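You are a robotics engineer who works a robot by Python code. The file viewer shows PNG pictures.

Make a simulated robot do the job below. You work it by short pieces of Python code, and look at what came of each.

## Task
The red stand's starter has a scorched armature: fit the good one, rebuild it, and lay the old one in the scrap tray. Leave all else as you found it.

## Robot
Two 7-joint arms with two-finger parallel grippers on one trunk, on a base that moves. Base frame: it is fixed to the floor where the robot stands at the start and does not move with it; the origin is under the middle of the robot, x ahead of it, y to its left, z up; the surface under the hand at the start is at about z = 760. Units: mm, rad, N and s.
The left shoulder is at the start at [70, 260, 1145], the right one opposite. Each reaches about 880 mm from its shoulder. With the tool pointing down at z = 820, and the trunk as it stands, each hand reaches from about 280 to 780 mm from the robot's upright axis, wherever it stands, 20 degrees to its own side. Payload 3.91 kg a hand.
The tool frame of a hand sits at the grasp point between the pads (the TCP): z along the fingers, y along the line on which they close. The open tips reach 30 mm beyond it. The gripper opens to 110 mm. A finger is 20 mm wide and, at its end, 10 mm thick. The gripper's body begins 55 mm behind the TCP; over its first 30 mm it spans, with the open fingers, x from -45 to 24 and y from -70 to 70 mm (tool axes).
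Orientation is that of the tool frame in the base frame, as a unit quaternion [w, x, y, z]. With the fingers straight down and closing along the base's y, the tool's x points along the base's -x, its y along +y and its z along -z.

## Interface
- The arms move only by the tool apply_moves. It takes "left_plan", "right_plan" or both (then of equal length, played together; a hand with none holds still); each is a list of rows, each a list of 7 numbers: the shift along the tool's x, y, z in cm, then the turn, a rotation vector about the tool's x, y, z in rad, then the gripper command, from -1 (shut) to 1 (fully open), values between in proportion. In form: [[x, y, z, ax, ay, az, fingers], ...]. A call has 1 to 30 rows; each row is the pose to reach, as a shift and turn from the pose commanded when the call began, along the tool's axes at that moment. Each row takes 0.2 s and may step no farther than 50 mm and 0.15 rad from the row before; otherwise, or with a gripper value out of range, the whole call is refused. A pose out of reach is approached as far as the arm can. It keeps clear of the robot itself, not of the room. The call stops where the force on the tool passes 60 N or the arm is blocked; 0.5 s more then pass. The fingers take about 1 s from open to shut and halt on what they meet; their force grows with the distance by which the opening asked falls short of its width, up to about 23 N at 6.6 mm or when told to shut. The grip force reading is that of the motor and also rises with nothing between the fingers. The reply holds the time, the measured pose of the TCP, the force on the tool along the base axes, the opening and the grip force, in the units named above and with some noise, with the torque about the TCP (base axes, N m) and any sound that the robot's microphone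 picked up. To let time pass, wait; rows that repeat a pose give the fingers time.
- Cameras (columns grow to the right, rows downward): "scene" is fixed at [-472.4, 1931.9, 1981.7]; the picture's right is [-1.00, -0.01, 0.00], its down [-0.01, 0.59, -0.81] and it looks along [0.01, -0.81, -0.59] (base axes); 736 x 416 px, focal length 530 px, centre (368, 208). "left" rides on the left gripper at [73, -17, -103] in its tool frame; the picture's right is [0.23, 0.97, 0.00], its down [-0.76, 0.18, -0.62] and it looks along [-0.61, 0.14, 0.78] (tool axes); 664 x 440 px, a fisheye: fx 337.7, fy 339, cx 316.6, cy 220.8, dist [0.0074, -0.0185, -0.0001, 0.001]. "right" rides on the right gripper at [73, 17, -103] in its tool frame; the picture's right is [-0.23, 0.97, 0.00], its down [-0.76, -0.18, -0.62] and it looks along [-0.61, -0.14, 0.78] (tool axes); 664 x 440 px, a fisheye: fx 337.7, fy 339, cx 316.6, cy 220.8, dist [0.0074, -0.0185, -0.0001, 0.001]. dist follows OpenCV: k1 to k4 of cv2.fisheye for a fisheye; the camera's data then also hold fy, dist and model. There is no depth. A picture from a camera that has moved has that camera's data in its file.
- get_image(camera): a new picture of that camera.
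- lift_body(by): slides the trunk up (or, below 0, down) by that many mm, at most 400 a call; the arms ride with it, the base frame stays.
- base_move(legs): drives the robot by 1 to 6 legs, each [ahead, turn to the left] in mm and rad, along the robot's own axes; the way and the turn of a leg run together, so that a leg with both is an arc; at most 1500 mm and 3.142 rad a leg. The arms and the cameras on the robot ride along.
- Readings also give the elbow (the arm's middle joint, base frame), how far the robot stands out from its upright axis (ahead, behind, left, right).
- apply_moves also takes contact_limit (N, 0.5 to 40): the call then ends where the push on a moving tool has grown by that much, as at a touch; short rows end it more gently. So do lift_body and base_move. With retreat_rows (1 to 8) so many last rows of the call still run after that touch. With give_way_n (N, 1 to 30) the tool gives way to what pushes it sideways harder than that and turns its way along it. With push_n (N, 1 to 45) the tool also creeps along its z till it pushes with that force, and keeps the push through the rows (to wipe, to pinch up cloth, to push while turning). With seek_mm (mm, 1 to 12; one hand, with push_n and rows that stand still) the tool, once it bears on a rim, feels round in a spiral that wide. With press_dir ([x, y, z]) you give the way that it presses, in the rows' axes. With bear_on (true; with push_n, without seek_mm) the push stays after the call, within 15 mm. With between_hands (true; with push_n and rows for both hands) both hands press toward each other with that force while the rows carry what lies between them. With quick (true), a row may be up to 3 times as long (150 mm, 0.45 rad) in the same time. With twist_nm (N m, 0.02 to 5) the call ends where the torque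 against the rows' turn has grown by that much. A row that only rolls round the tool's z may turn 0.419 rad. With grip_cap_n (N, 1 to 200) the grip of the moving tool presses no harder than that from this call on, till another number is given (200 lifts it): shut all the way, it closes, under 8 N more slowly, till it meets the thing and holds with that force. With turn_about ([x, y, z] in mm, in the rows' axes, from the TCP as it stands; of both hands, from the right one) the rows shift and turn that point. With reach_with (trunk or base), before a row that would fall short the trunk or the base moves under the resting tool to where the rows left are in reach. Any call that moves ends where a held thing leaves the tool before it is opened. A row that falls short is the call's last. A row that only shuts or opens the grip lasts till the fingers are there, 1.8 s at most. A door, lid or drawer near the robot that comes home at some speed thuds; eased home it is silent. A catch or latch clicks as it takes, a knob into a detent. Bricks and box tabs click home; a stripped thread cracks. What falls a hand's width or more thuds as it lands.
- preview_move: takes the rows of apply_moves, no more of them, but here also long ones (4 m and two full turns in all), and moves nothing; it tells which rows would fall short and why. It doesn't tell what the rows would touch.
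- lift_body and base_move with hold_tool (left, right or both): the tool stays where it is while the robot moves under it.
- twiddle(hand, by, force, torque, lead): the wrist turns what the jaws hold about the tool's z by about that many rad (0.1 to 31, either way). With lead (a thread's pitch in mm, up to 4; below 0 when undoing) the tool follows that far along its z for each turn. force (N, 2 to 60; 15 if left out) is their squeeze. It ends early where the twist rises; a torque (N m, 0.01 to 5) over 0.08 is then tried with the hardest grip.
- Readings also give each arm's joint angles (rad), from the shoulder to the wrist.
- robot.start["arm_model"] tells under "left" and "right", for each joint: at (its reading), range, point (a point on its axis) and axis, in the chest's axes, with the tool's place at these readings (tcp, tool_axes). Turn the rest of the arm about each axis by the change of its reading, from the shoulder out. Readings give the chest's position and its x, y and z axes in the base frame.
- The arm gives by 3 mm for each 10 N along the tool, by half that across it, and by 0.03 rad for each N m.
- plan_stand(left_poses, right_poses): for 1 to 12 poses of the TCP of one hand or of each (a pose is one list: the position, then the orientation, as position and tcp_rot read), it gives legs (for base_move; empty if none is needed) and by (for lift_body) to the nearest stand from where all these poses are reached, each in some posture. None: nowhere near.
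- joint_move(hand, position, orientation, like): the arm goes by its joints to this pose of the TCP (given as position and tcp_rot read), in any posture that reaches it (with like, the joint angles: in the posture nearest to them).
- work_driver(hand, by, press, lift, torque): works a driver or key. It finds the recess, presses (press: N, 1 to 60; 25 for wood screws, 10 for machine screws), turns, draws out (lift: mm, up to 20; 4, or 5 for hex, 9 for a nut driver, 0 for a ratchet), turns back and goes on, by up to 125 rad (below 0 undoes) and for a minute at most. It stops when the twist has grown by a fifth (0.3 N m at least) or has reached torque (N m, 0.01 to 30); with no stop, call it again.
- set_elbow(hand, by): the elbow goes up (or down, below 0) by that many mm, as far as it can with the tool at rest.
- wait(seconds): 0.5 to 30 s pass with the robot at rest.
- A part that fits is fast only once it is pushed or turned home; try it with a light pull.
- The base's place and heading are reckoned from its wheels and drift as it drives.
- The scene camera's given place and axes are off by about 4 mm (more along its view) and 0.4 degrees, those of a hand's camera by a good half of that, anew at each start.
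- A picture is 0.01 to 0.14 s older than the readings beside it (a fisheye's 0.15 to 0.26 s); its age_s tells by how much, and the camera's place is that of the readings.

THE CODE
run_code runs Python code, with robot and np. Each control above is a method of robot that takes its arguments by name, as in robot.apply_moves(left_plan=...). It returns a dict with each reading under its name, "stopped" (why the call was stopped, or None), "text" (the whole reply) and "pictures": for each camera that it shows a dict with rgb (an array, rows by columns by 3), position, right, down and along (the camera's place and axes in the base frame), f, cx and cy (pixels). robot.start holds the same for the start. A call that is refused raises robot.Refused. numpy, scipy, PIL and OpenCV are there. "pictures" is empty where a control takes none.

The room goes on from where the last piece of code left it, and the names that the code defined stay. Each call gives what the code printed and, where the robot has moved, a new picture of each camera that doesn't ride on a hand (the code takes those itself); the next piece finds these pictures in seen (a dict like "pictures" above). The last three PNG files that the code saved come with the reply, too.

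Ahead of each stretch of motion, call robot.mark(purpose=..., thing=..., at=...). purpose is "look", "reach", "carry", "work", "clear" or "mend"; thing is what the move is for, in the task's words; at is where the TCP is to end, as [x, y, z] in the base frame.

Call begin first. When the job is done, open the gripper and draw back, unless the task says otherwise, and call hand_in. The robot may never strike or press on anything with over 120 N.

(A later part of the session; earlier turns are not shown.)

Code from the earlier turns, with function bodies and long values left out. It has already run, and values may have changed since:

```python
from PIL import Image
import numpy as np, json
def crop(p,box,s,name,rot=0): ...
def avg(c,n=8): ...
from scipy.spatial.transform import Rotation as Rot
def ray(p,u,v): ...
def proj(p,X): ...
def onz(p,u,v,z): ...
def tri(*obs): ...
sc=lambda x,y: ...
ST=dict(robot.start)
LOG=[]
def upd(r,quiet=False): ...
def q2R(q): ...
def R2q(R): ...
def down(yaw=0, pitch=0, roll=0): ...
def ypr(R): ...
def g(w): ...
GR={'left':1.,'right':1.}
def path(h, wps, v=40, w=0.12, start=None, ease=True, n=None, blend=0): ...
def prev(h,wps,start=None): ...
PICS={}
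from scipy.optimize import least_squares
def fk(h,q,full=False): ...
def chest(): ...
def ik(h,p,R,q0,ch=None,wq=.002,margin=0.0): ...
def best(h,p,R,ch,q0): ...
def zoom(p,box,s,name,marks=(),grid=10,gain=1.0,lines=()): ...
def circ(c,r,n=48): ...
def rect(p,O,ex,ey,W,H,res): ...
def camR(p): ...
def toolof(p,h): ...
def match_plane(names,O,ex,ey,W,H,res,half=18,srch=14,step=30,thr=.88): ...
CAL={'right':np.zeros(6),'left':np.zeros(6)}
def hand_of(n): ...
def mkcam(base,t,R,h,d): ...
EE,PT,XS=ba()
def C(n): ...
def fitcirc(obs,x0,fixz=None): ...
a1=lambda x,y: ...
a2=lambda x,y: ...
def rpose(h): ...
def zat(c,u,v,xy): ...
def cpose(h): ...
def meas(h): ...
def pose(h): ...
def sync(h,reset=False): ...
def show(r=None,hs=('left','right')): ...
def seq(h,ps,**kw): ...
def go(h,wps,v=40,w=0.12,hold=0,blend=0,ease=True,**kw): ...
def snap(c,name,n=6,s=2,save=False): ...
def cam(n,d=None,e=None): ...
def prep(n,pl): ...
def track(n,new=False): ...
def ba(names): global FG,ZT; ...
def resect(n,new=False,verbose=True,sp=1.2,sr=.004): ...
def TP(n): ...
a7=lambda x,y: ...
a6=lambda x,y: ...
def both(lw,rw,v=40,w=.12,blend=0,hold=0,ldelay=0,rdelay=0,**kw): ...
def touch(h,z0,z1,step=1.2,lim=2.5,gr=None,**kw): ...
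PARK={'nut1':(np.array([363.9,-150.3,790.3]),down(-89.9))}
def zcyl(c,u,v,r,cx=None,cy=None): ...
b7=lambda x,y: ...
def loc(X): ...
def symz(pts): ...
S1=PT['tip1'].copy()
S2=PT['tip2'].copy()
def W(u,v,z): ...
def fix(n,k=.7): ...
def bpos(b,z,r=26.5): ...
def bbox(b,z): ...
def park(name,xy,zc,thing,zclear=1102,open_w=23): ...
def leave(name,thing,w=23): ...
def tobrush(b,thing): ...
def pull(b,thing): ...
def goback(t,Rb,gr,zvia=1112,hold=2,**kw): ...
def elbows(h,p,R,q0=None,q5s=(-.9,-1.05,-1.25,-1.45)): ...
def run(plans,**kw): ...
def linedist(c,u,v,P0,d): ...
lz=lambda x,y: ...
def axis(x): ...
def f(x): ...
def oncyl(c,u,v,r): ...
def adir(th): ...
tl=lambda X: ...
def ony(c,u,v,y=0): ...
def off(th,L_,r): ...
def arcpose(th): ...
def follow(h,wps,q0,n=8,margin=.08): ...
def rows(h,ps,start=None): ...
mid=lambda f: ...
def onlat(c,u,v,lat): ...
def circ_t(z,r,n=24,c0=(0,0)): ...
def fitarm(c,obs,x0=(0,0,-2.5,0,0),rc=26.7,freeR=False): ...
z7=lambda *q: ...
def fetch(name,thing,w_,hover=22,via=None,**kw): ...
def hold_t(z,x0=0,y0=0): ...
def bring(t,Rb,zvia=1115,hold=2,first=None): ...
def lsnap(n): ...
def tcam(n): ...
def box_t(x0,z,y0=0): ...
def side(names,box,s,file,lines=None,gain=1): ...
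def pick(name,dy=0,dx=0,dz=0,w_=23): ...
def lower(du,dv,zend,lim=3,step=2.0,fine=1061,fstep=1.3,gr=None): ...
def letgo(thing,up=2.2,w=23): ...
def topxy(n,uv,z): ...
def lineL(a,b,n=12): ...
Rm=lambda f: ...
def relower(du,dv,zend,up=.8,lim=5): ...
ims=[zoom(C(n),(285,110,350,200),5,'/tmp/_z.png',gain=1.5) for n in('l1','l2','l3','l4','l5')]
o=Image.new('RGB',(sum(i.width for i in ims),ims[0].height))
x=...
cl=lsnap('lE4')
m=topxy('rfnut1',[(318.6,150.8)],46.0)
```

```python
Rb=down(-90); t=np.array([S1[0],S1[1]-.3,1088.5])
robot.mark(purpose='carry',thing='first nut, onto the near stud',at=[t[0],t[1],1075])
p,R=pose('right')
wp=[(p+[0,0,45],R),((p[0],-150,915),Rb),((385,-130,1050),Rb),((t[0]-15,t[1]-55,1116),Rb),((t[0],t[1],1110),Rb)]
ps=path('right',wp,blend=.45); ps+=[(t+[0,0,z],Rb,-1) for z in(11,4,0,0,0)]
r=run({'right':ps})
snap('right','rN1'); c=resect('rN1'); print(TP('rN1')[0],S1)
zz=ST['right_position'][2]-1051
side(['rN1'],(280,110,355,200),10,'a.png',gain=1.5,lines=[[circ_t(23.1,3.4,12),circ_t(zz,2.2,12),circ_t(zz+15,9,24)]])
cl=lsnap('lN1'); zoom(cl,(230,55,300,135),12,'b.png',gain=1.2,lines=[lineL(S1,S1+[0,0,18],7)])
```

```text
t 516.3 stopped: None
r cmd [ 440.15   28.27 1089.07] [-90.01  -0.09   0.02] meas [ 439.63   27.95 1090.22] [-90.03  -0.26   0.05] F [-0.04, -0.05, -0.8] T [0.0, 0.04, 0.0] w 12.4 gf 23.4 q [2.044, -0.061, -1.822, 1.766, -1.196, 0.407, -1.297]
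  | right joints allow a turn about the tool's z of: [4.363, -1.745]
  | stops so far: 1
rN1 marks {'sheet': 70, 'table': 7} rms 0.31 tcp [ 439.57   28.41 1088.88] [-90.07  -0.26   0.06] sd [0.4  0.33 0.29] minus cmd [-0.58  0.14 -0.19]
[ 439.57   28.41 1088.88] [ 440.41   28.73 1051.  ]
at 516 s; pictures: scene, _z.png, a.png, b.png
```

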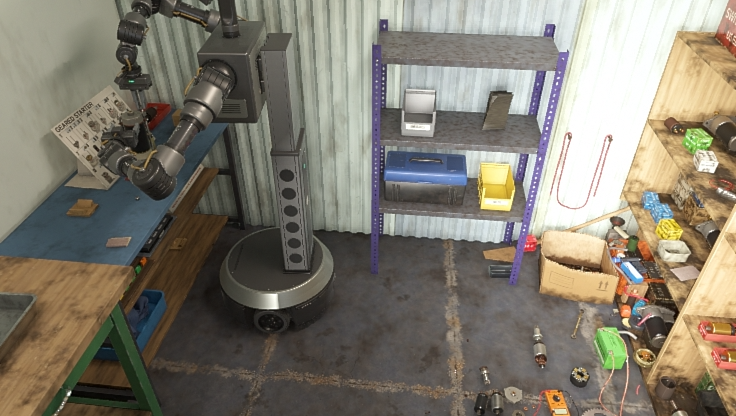

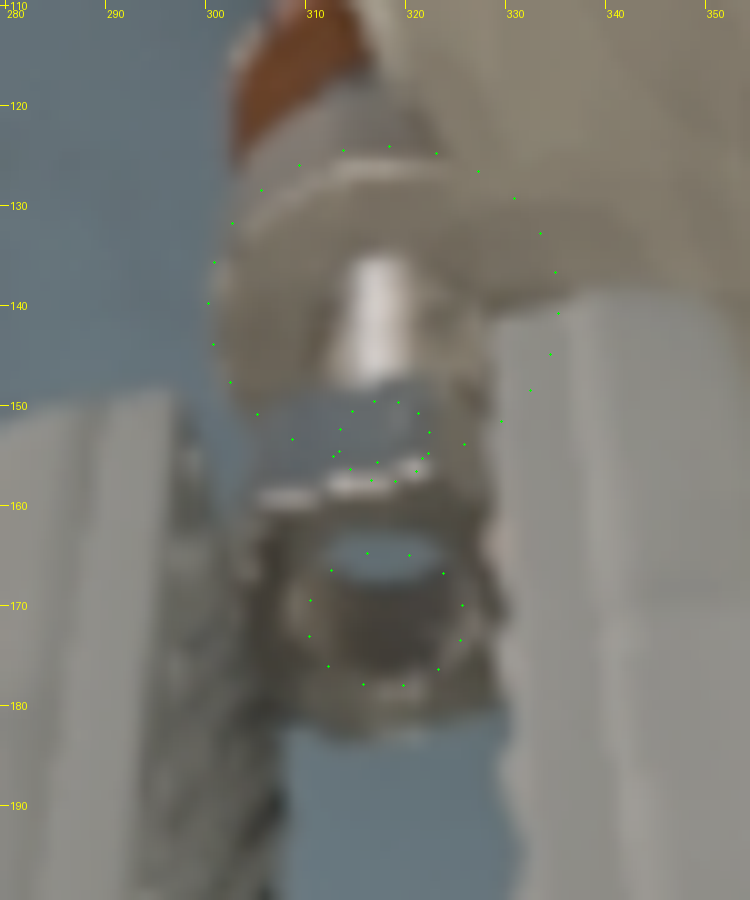

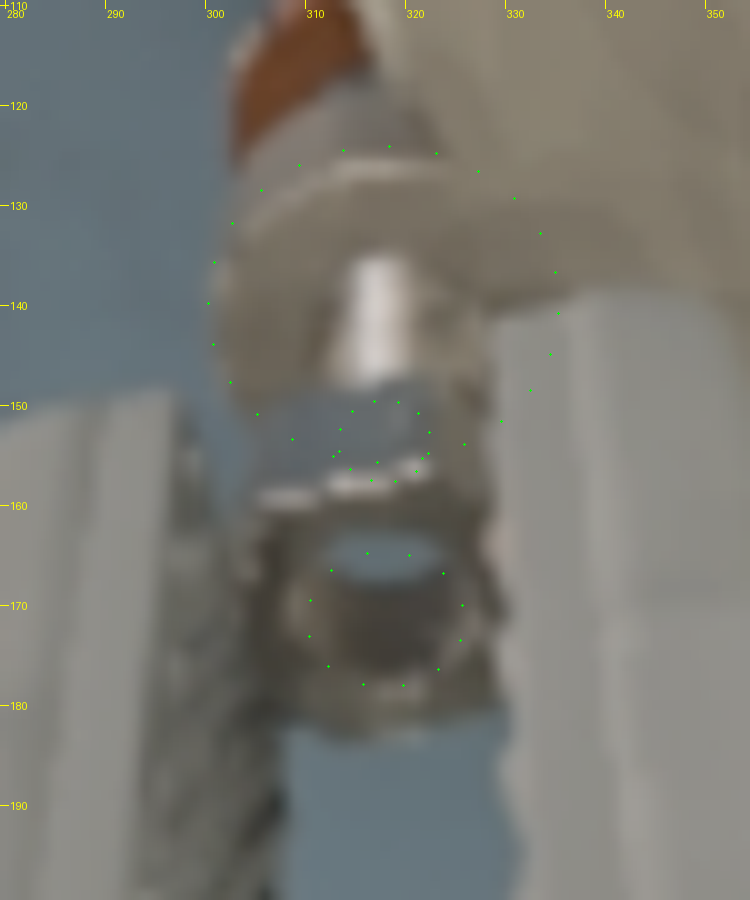

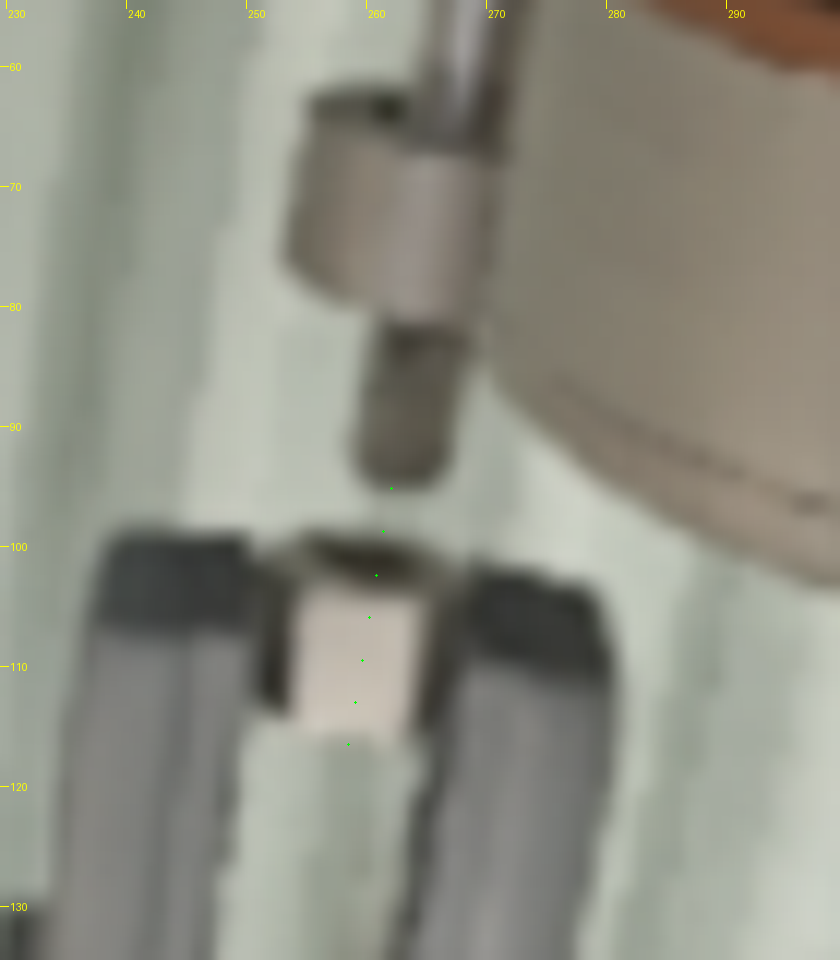

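```python
topxy('rE1',[(260.7,80),(315.7,80),(288,53.5),(288,68),(288,92.7),(275.2,80),(300.8,80)],11.0)
z7=TP('r7')[0][2] if 'r7' in EE else 1080; print(z7, TP('r7') if 'r7' in EE else None)
side(['r7','rN1'],(292,112,345,190),14,'a.png',gain=1.7,lines=[[circ_t(1080-1036,9.4,32),[(3.2,0,z) for z in (29,34,39,44)]],[circ_t(1089.3-1036,9.4,32),[(3.2,0,z) for z in (38,43,48,53)]]])
```

```text
[[47.47, -9.23], [42.74, 9.02], [54.1, 2.28], [49.16, 0.97], [40.52, -1.35], [46.13, -4.39], [43.93, 4.09]] mean [46.3  0.2]
1079.7433855731306 (array([ 440.74,   29.27, 1079.74]), Rotation.from_matrix(array([[-1.  ,  0.05, -0.01],
                            [ 0.05,  1.  , -0.01],
                            [ 0.01, -0.01, -1.  ]])))
at 516 s; pictures: _z.png, a.png
```

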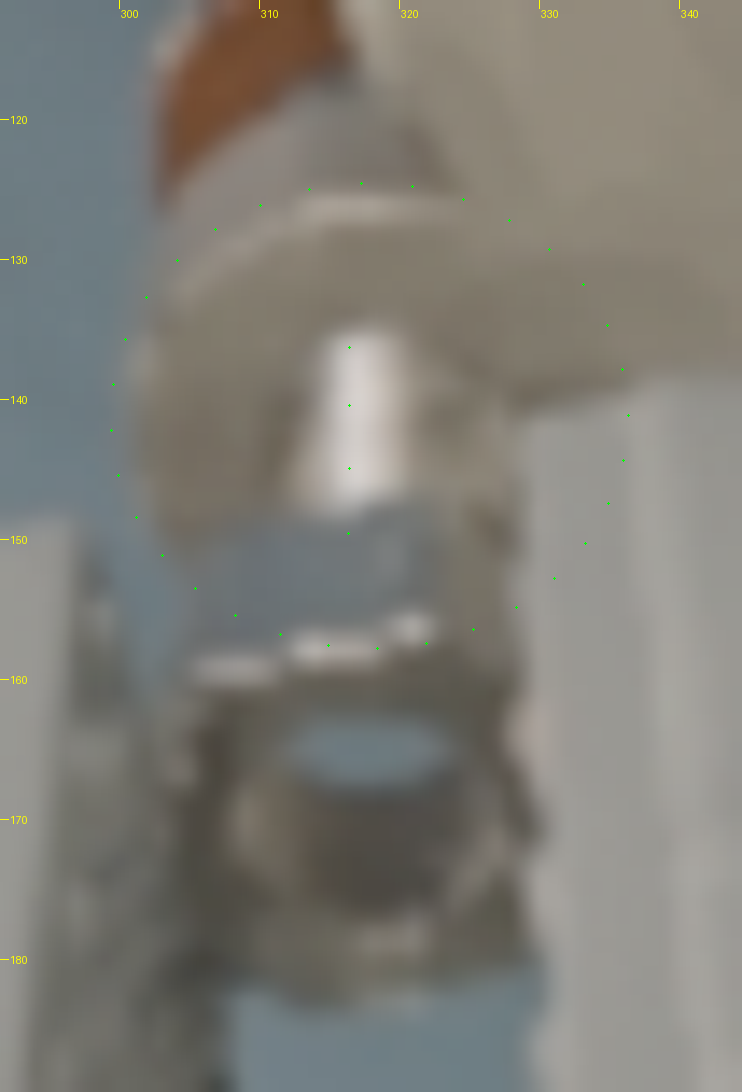

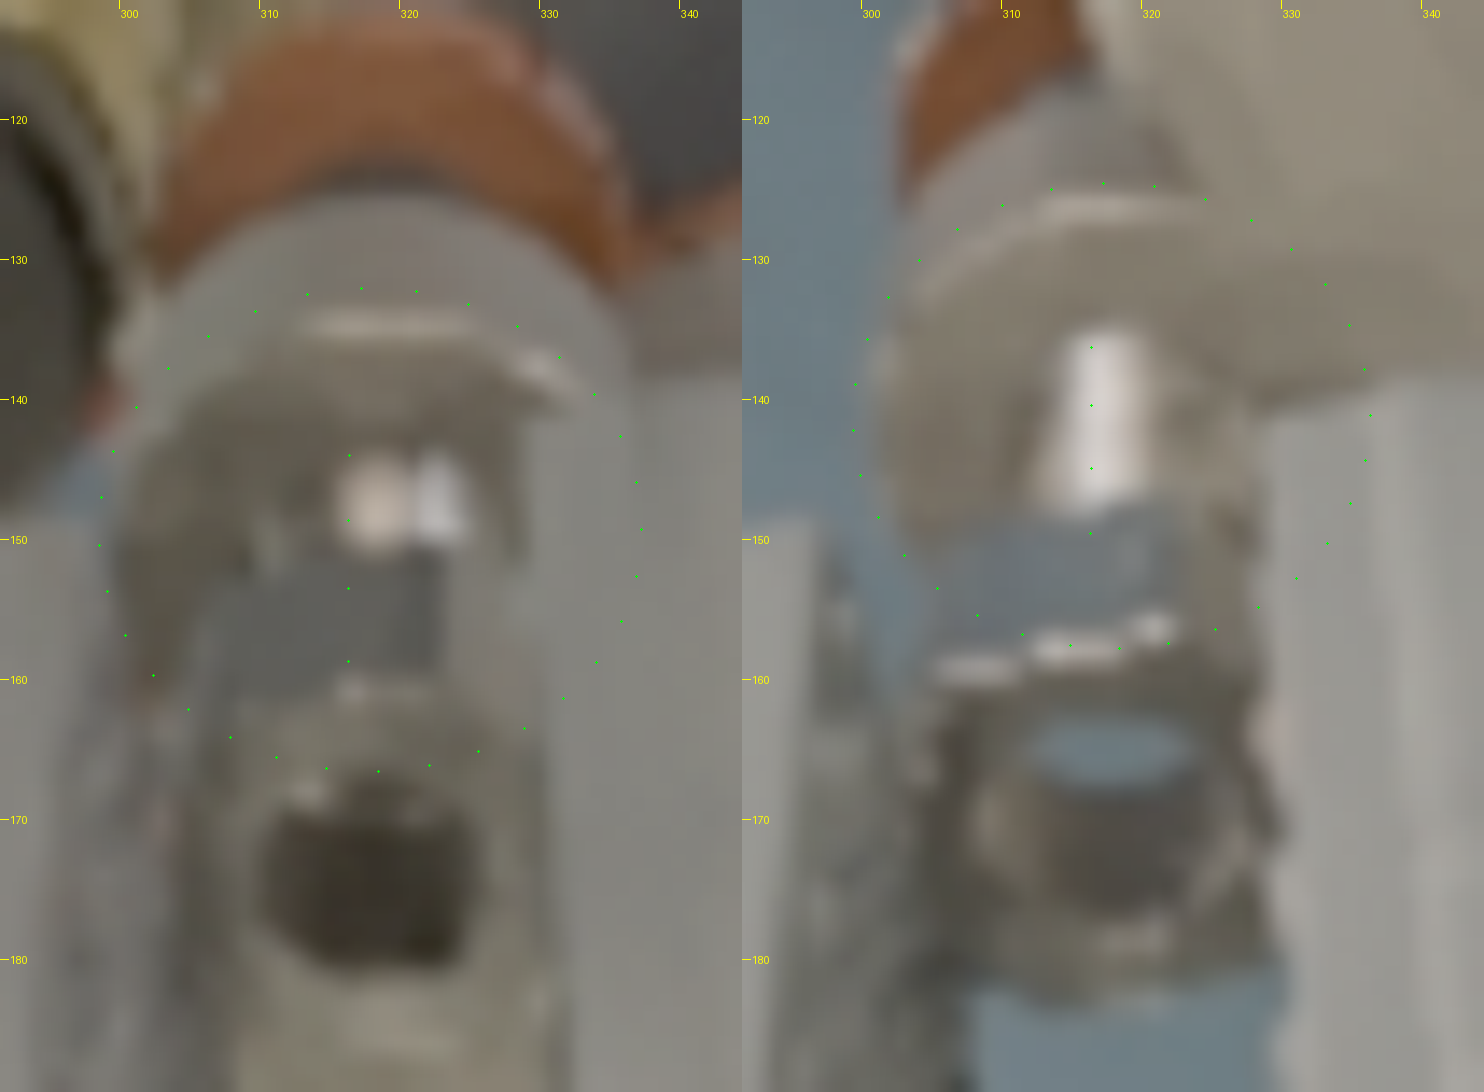

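```python
p,R=pose('right'); t=p+[1.05,0.3,0]
zs=[p[2]-.5]+list(np.arange(p[2]-1.8,1069.5,-1.3))
r=seq('right',[((t[0],t[1],z),R,None) for z in zs],contact_limit=3,adapt=False,quiet=True); show(r,('right',)); print(np.round(zs,1))
snap('right','rN2'); c=resect('rN2')
side(['r7','rN2'],(292,112,345,190),10,'a.png',gain=1.7)
cl=lsnap('lN2'); zoom(cl,(230,55,300,135),12,'b.png',gain=1.2,lines=[lineL(S1-[0,0,15],S1+[0,0,18],12)])
```

```text
t 519.3 stopped: stopped in row 13 (right hand): the force on the tool changed by as much as was asked; the commanded pose now lies on the row's line, as far along as the tool got
r cmd [ 439.89   27.87 1075.76] [-90.03  -0.23  -0.01] meas [ 439.89   27.87 1075.76] [-90.03  -0.23  -0.01] F [-0.6, -1.4, 0.5] T [-0.06, 0.1, 0.02] w 12.4 gf 23.4 q [2.018, -0.066, -1.838, 1.765, -1.187, 0.379, -1.297]
  | right joints allow a turn about the tool's z of: [4.363, -1.745]
  | stops so far: 1
  | stopped in row 13 (right hand): the force on the tool changed by as much as was asked; the commanded pose now lies on the row's line, as far along as the tool got
[1088.6 1087.3 1086.  1084.7 1083.4 1082.1 1080.8 1079.5 1078.2 1076.9 1075.6 1074.3 1073.  1071.7 1070.4]
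rN2 marks {'sheet': 64, 'table': 5} rms 0.29 tcp [ 440.67   28.05 1075.01] [-90.04  -0.25  -0.01] sd [0.39 0.33 0.28] minus cmd [ 0.78  0.19 -0.76]
at 519 s; pictures: scene, _z.png, a.png, b.png
```

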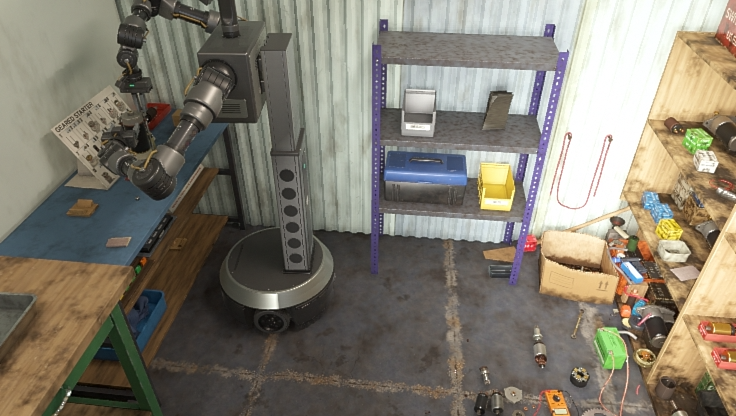

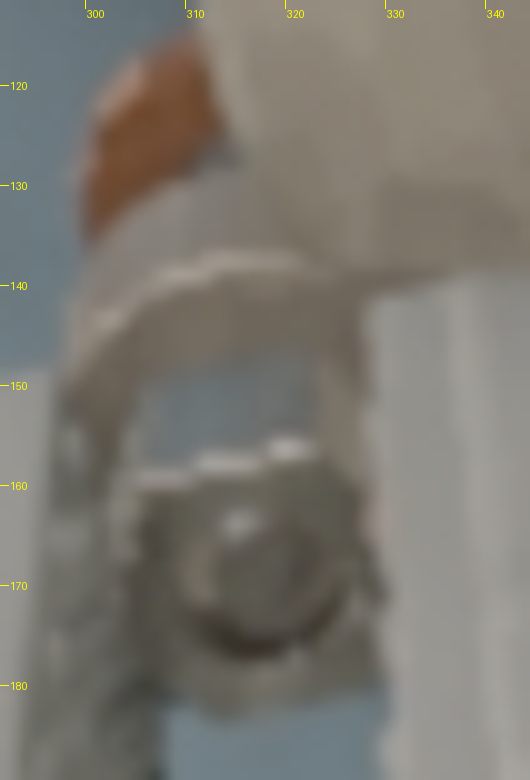

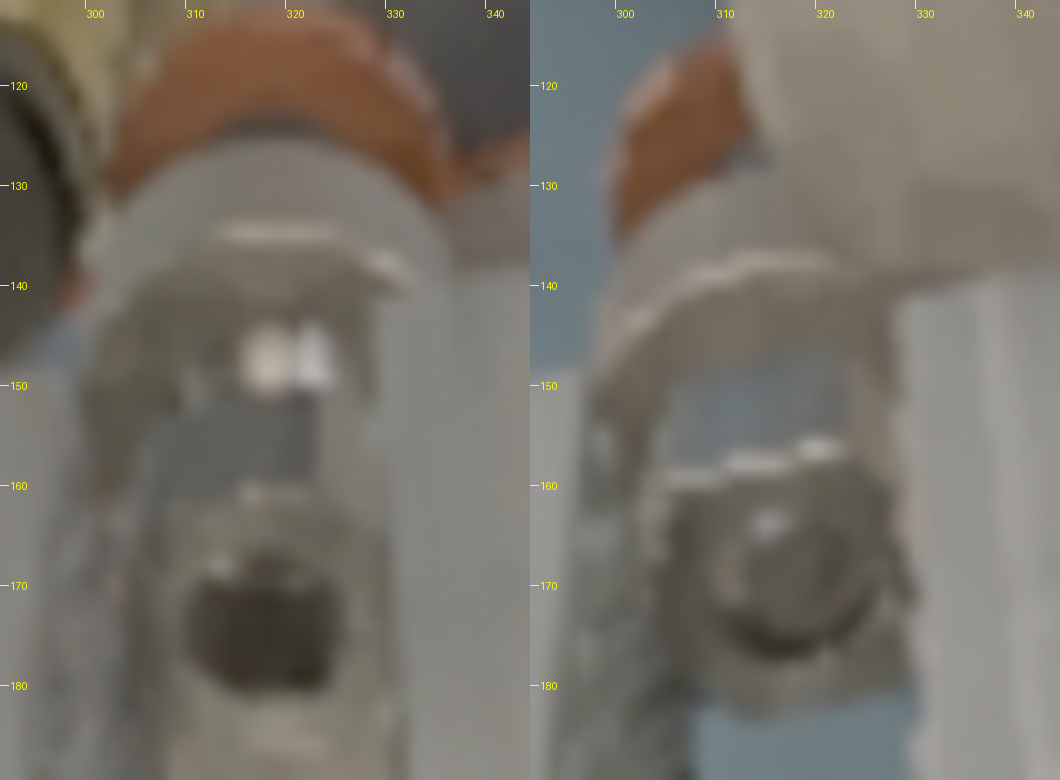

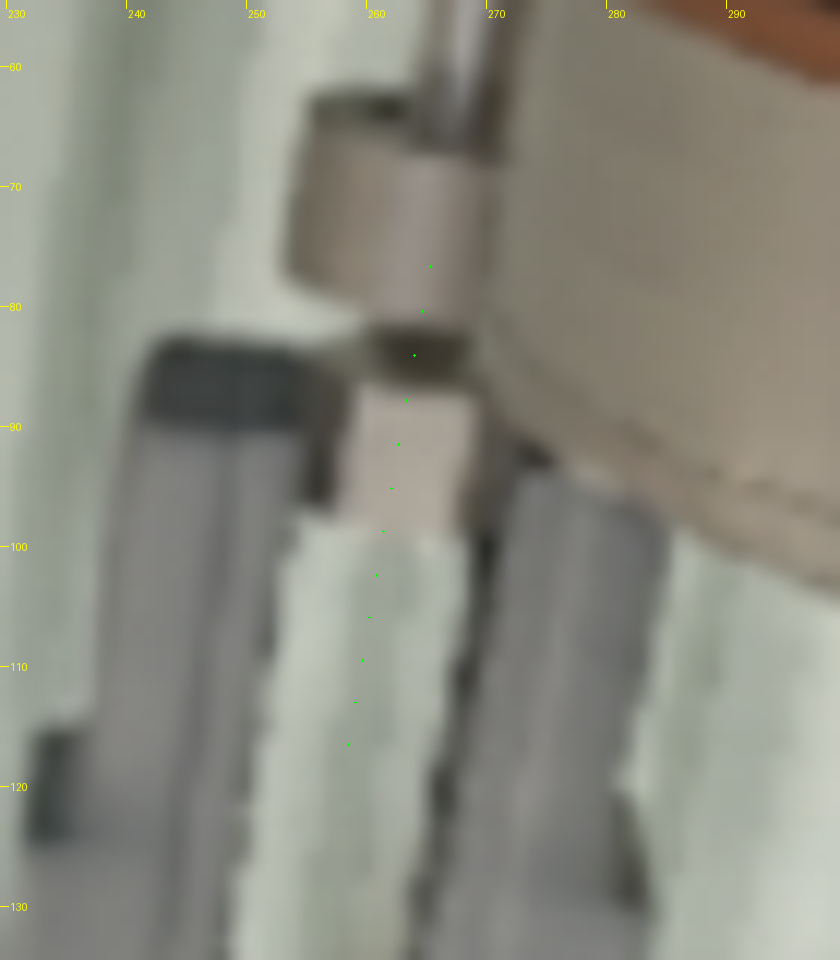

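```python
robot.mark(purpose='work',thing='first nut, screwed down on the near stud',at=[440.4,28.4,1070])
r=robot.twiddle(hand='right',by=12.57,lead=1.25,force=15,torque=0.25); upd(r,quiet=True); sync('right',True); GR['right']=g(ST['right_grip_width']); show(r,('right',)); print(ST['right_elbow'])
snap('right','rN3'); side(['rN2','rN3'],(285,112,350,200),10,'a.png',gain=1.6)
cl=lsnap('lN3'); zoom(cl,(230,55,300,135),12,'b.png',gain=1.2,lines=[lineL(S1-[0,0,15],S1+[0,0,18],12)])
```

```text
t 555.4 stopped: None
r cmd [ 440.14   28.03 1073.43] [89.68 -0.24 -0.23] meas [ 440.14   28.03 1073.43] [89.68 -0.24 -0.23] F [-0.2, -0.19, 0.1] T [0.01, -0.02, 0.01] w 21.3 gf 0.1 q [1.847, -0.054, -1.613, 1.717, -1.48, 0.262, 1.782]
  | stops so far: 1
  | fingers rolled: 12.566
  | strokes: 5
[434.0, -210.8, 1351.9]
at 555 s; pictures: scene, _z.png, a.png, b.png
```

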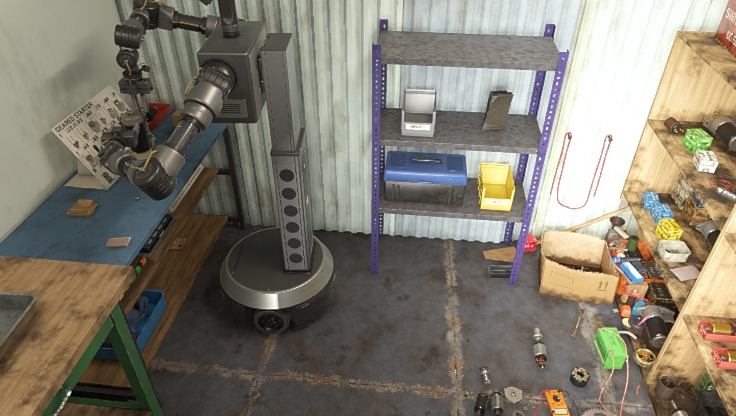

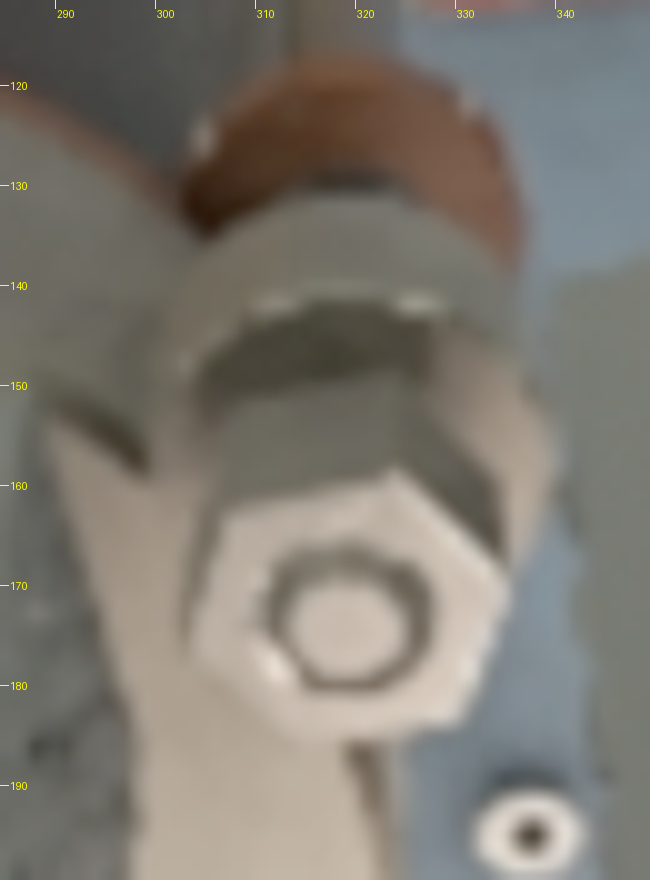

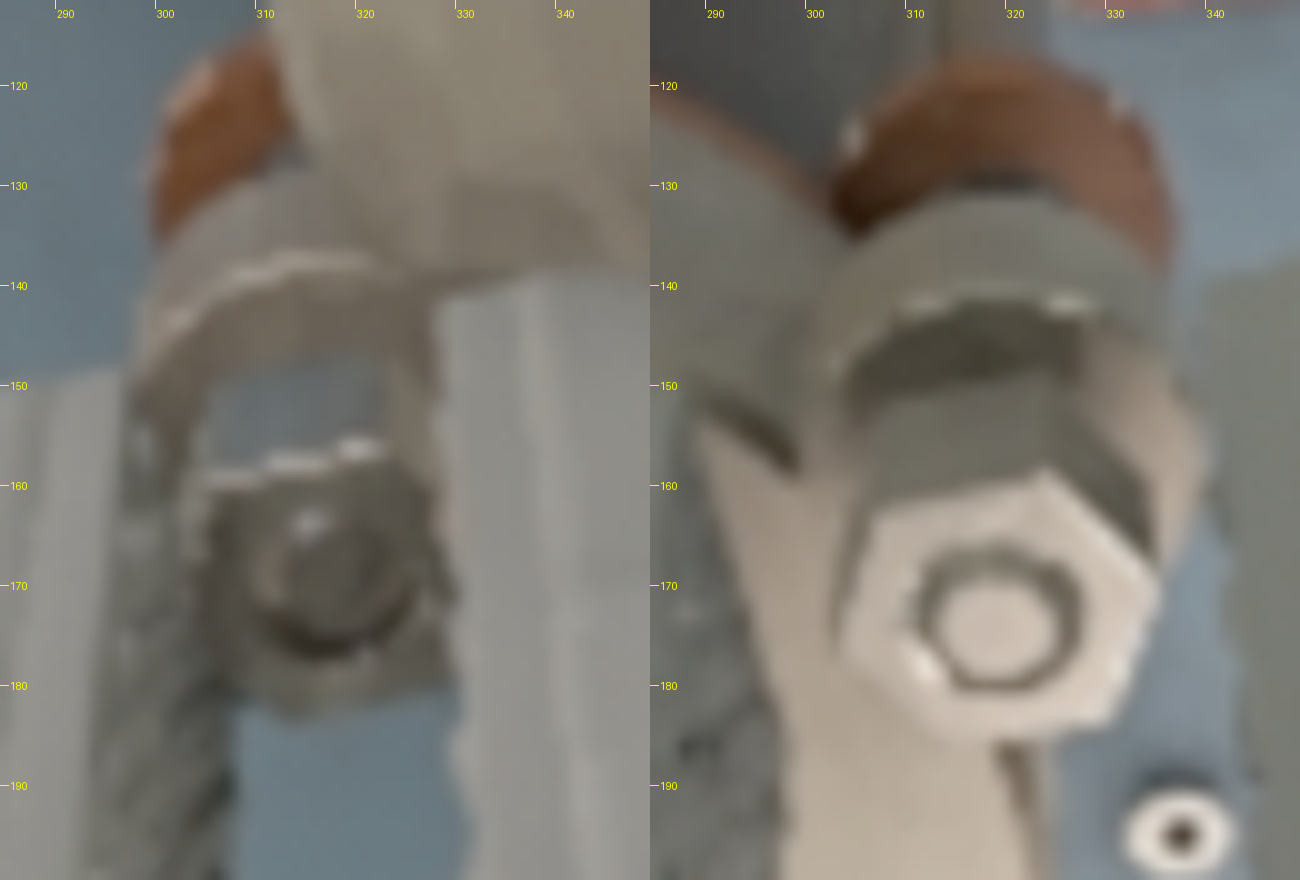

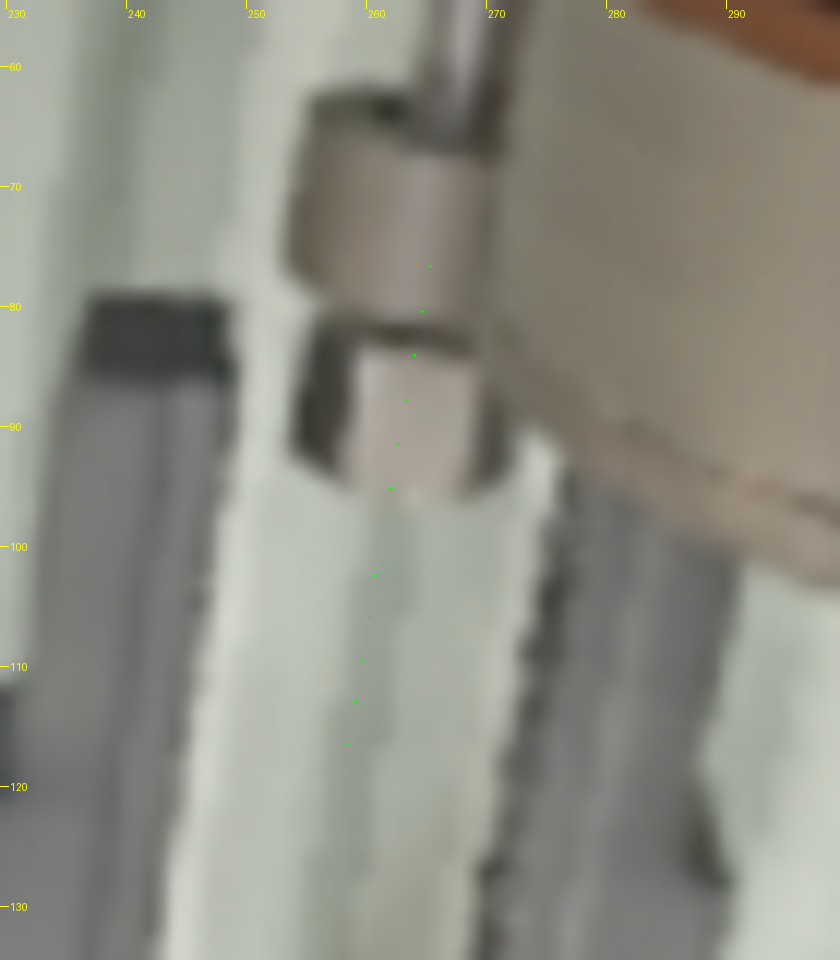

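```python
am=robot.start['arm_model']['right']
print([(j['range']) for j in (am['joints'] if 'joints' in am else am.values()) if isinstance(j,dict) and 'range' in j] if isinstance(am,dict) else am)
print(am.keys() if isinstance(am,dict) else '')
```

```text
[]
dict_keys(['at', 'range', 'point', 'axis', 'slides', 'tcp', 'tool_axes'])
at 555 s; pictures: none, as the robot has not moved
```

```python
print(am['range'], robot.start['arm_model']['left']['range'])
```

```text
[[-1.15192, 2.96706], [-0.40143, 2.56563], [-2.56563, 2.56563], [0.03491, 2.51327], [-1.46608, 1.46608], [-2.00713, 2.00713], [-3.00197, 3.00197]] [[-1.15192, 2.96706], [-0.40143, 2.56563], [-2.56563, 2.56563], [0.03491, 2.51327], [-1.46608, 1.46608], [-2.00713, 2.00713], [-3.00197, 3.00197]]
at 555 s; pictures: none, as the robot has not moved
```

```python
r=robot.set_elbow(hand='right',by=60); upd(r,quiet=True); print(ST['right_position'],ST['right_joint angles'],ST['right_elbow'])
r=robot.twiddle(hand='right',by=18.85,lead=1.25,force=15,torque=0.25); upd(r,quiet=True); sync('right',True); GR['right']=g(ST['right_grip_width']); show(r,('right',)); print(ST['right_elbow'])
snap('right','rN4'); side(['r5','rN4'],(285,112,350,200),10,'a.png',gain=1.6)
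cl=lsnap('lN4'); zoom(cl,(230,55,300,135),12,'b.png',gain=1.2,lines=[lineL(S1-[0,0,15],S1+[0,0,18],12)])
```

```text
[440.7, 27.9, 1072.7] [2.033, -0.08, -1.871, 1.768, -1.155, 0.386, 1.862] [409.2, -200.4, 1412.1]
t 617.8 stopped: it turns too hard, or the strokes slip, at about 0.19 N m
r cmd [ 440.7    27.69 1070.82] [151.6   -0.53  -0.21] meas [ 440.7    27.69 1070.82] [151.6   -0.53  -0.21] F [0.13, -0.34, 0.33] T [0.03, 0.01, 0.02] w 21.8 gf 0.0 q [1.847, -0.054, -1.627, 1.724, -1.461, 0.251, 0.709]
  | stops so far: 1
  | fingers rolled: 13.91
  | strokes: 7
  | stopped: it turns too hard, or the strokes slip, at about 0.19 N m
[432.5, -209.5, 1351.8]
at 618 s; pictures: scene, _z.png, a.png, b.png
```

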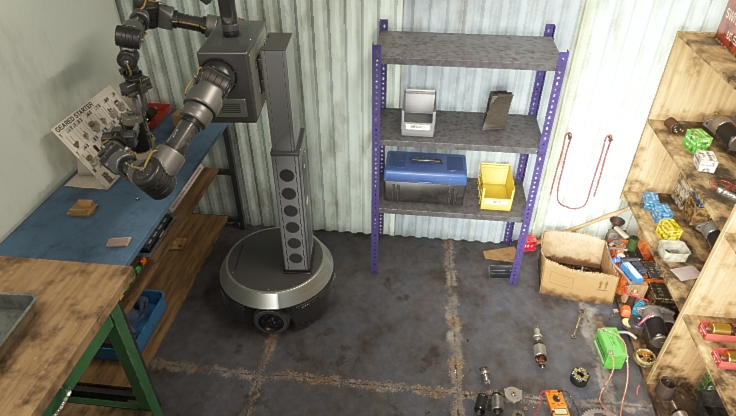

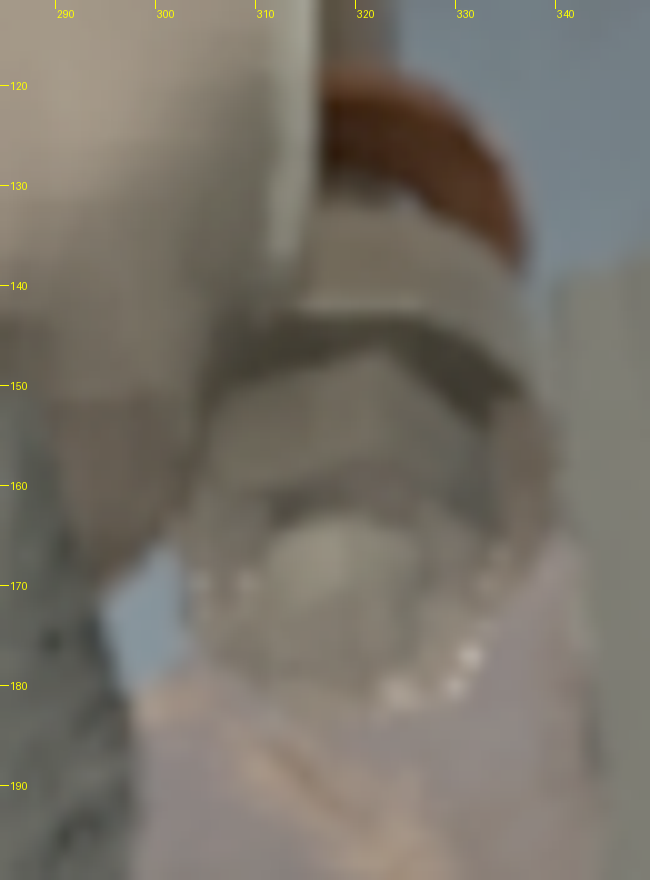

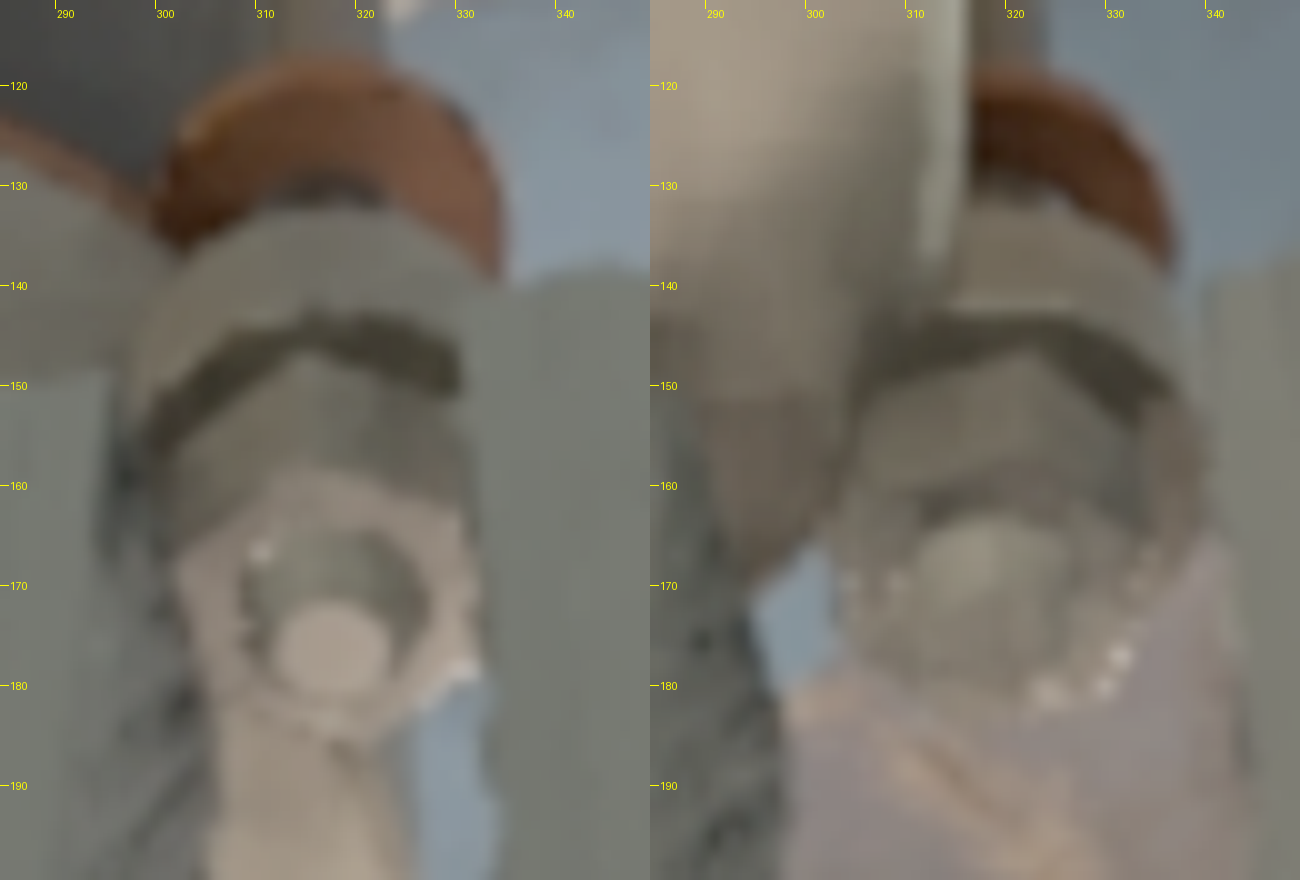

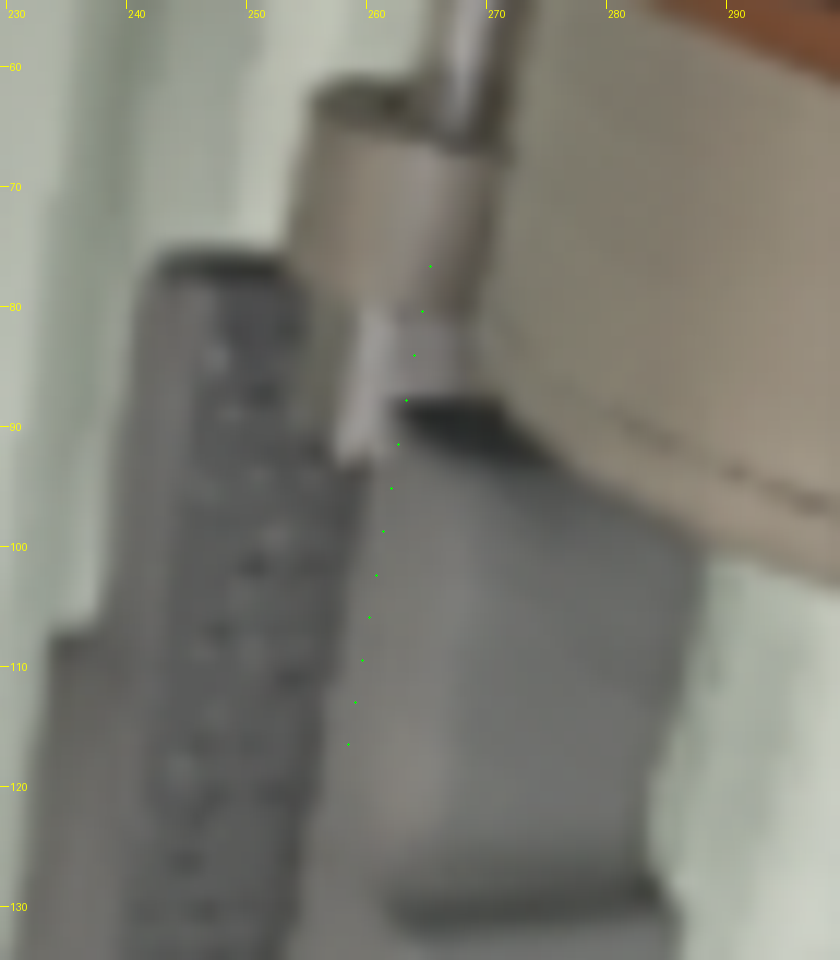

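```python
p,R=pose('right'); tr=np.array([415,-150,1125.]); robot.mark(purpose='clear',thing='first nut',at=list(tr))
Rr=down(151.6)
go('right',[(p+[0,0,20],R,g(24)),(p+[0,-4,42],Rr,g(30)),((p[0]-8,p[1]-60,1124),Rr,g(70)),(tr,Rr,1)],blend=.5,hold=1)
print(ST['right_elbow'])
cl=lsnap('lN5'); zoom(cl,(240,20,410,160),7,'b.png',gain=1.2)
pl,Rl=pose('left'); t=PARK['nut2'][0]; Rn=down(-75); Rm=lambda f:Rl*Rot.from_rotvec(f*(Rl.inv()*Rn).as_rotvec())
wpl=[((458,215,1020),Rm(.25),g(60)),((460,232,900),Rm(.9),g(25)),(t+[0,0,55],Rn),(t+[0,0,25],Rn)]
print(ST['left_joint angles'],ST['left_elbow']); prev('left',wpl)
```

```text
t 619.9 stopped: None
r cmd [ 414.58 -150.   1125.62] [151.61   0.04  -0.01] meas [ 414.16 -150.   1126.24] [151.62   0.08  -0.02] F [0.0, -0.9, 0.5] T [0.0, 0.0, 0.01] w 109.8 gf 0.0 q [2.164, 0.41, -1.845, 2.203, -1.222, 0.422, 0.717]
  | right joints allow a turn about the tool's z of: [2.269, -3.665]
  | stops so far: 1
[369.4, -384.5, 1444.6]
[0.562, 1.04, -0.873, 2.012, -0.305, 0.518, 0.983] [199.5, 575.5, 1085.7]
every row is in reach
at 620 s; pictures: scene, b.png
```

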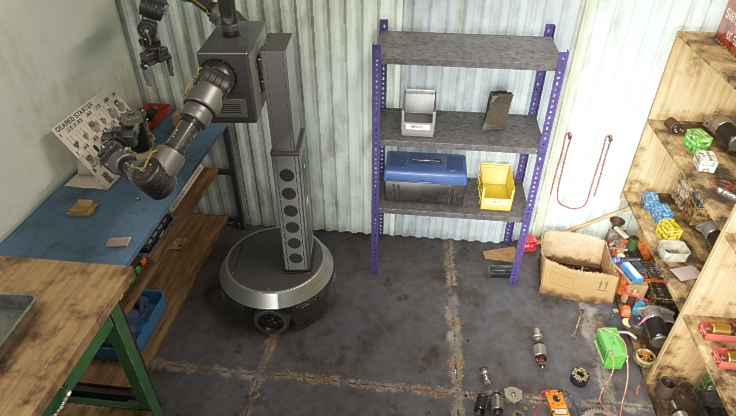

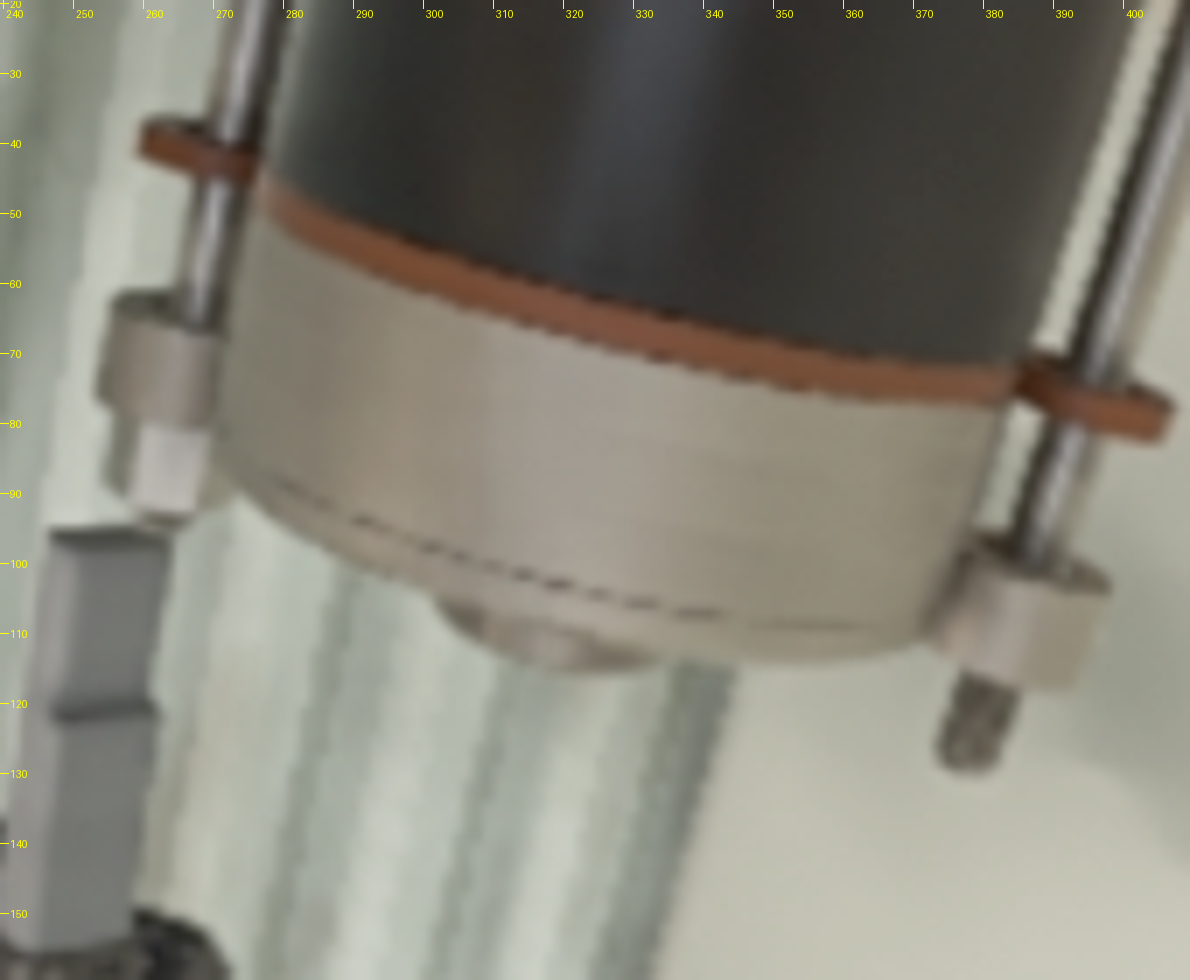

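```python
robot.mark(purpose='reach',thing='second nut',at=list(t))
go('left',wpl,blend=.55,hold=2); print(ST['left_elbow'])
snap('left','lfnut2')
def tcl(n): return mkcam(PICS[n],np.zeros(3),Rot.identity(),'left',CAL['left'])
zz=ST['left_position'][2]-770
zoom(tcl('lfnut2'),(280,110,360,205),10,'a.png',gain=1.5,lines=[circ_t(zz,7.5,12),circ_t(zz,3.4,8)])
```

```text
t 623.8 stopped: None
l cmd [460.4  230.83 816.68] [-75.01  -0.01   0.01] meas [460.14 231.89 817.27] [-75.06  -0.02   0.04] F [0.03, 0.13, 0.08] T [0.02, -0.03, 0.02] w 24.6 gf 0.0 q [1.319, 0.574, -1.819, 1.791, -1.237, -0.29, 1.457]
  | left joints allow a turn about the tool's z of: [4.538, -1.571]
  | stops so far: 1
[390.9, 438.8, 1164.3]
at 624 s; pictures: scene, a.png
```

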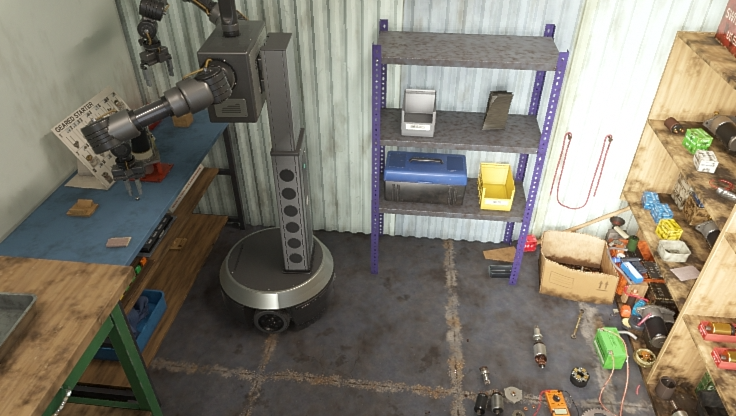

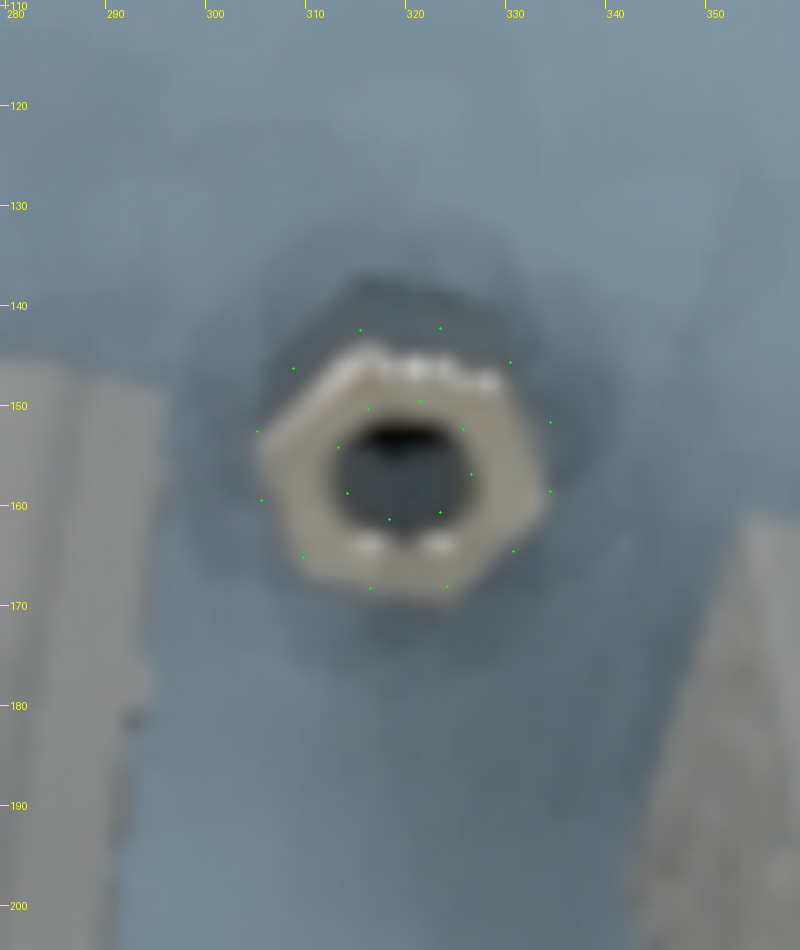

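```python
def topl(n,uv,z):
    c=tcl(n); P=np.array([least_squares(lambda a:proj(c,np.r_[a,z])-np.array(u),[0,0]).x for u in uv]); print(P.round(2).tolist(),'mean',P.mean(0)); return P.mean(0)
m=topl('lfnut2',[(319.9,157.5)],46.9); topl('l5',[(320,183)],20.5)
p,R=pose('left'); t=p+R.apply([m[0],m[1],0])
r=seq('left',[((t[0],t[1],z),R,g(24)) for z in np.linspace(p[2],793.2,6)[1:]],contact_limit=4,adapt=False,quiet=True); print(r['stopped'])
if not r['stopped']:
    p,R=pose('left'); r=seq('left',[(p,R,-1)]*2,adapt=False,quiet=True); show(r,('left',))
snap('left','lknut2')
zoom(tcl('lknut2'),(285,135,355,210),12,'a.png',gain=1.6,lines=[circ_t(23.3,3.4,12)])
```

```text
[[-0.84, 0.14]] mean [-0.84  0.14]
[[0.68, -0.37]] mean [ 0.68 -0.37]
None
t 626.4 stopped: None
l cmd [460.76 230.05 793.2 ] [-75.01  -0.01   0.01] meas [461.17 230.01 792.62] [-75.04   0.03   0.03] F [0.13, -0.08, -0.38] T [-0.03, 0.0, 0.0] w 12.5 gf 23.6 q [1.274, 0.557, -1.827, 1.728, -1.196, -0.312, 1.407]
  | left joints allow a turn about the tool's z of: [4.538, -1.571]
  | stops so far: 1
at 626 s; pictures: scene, a.png
```

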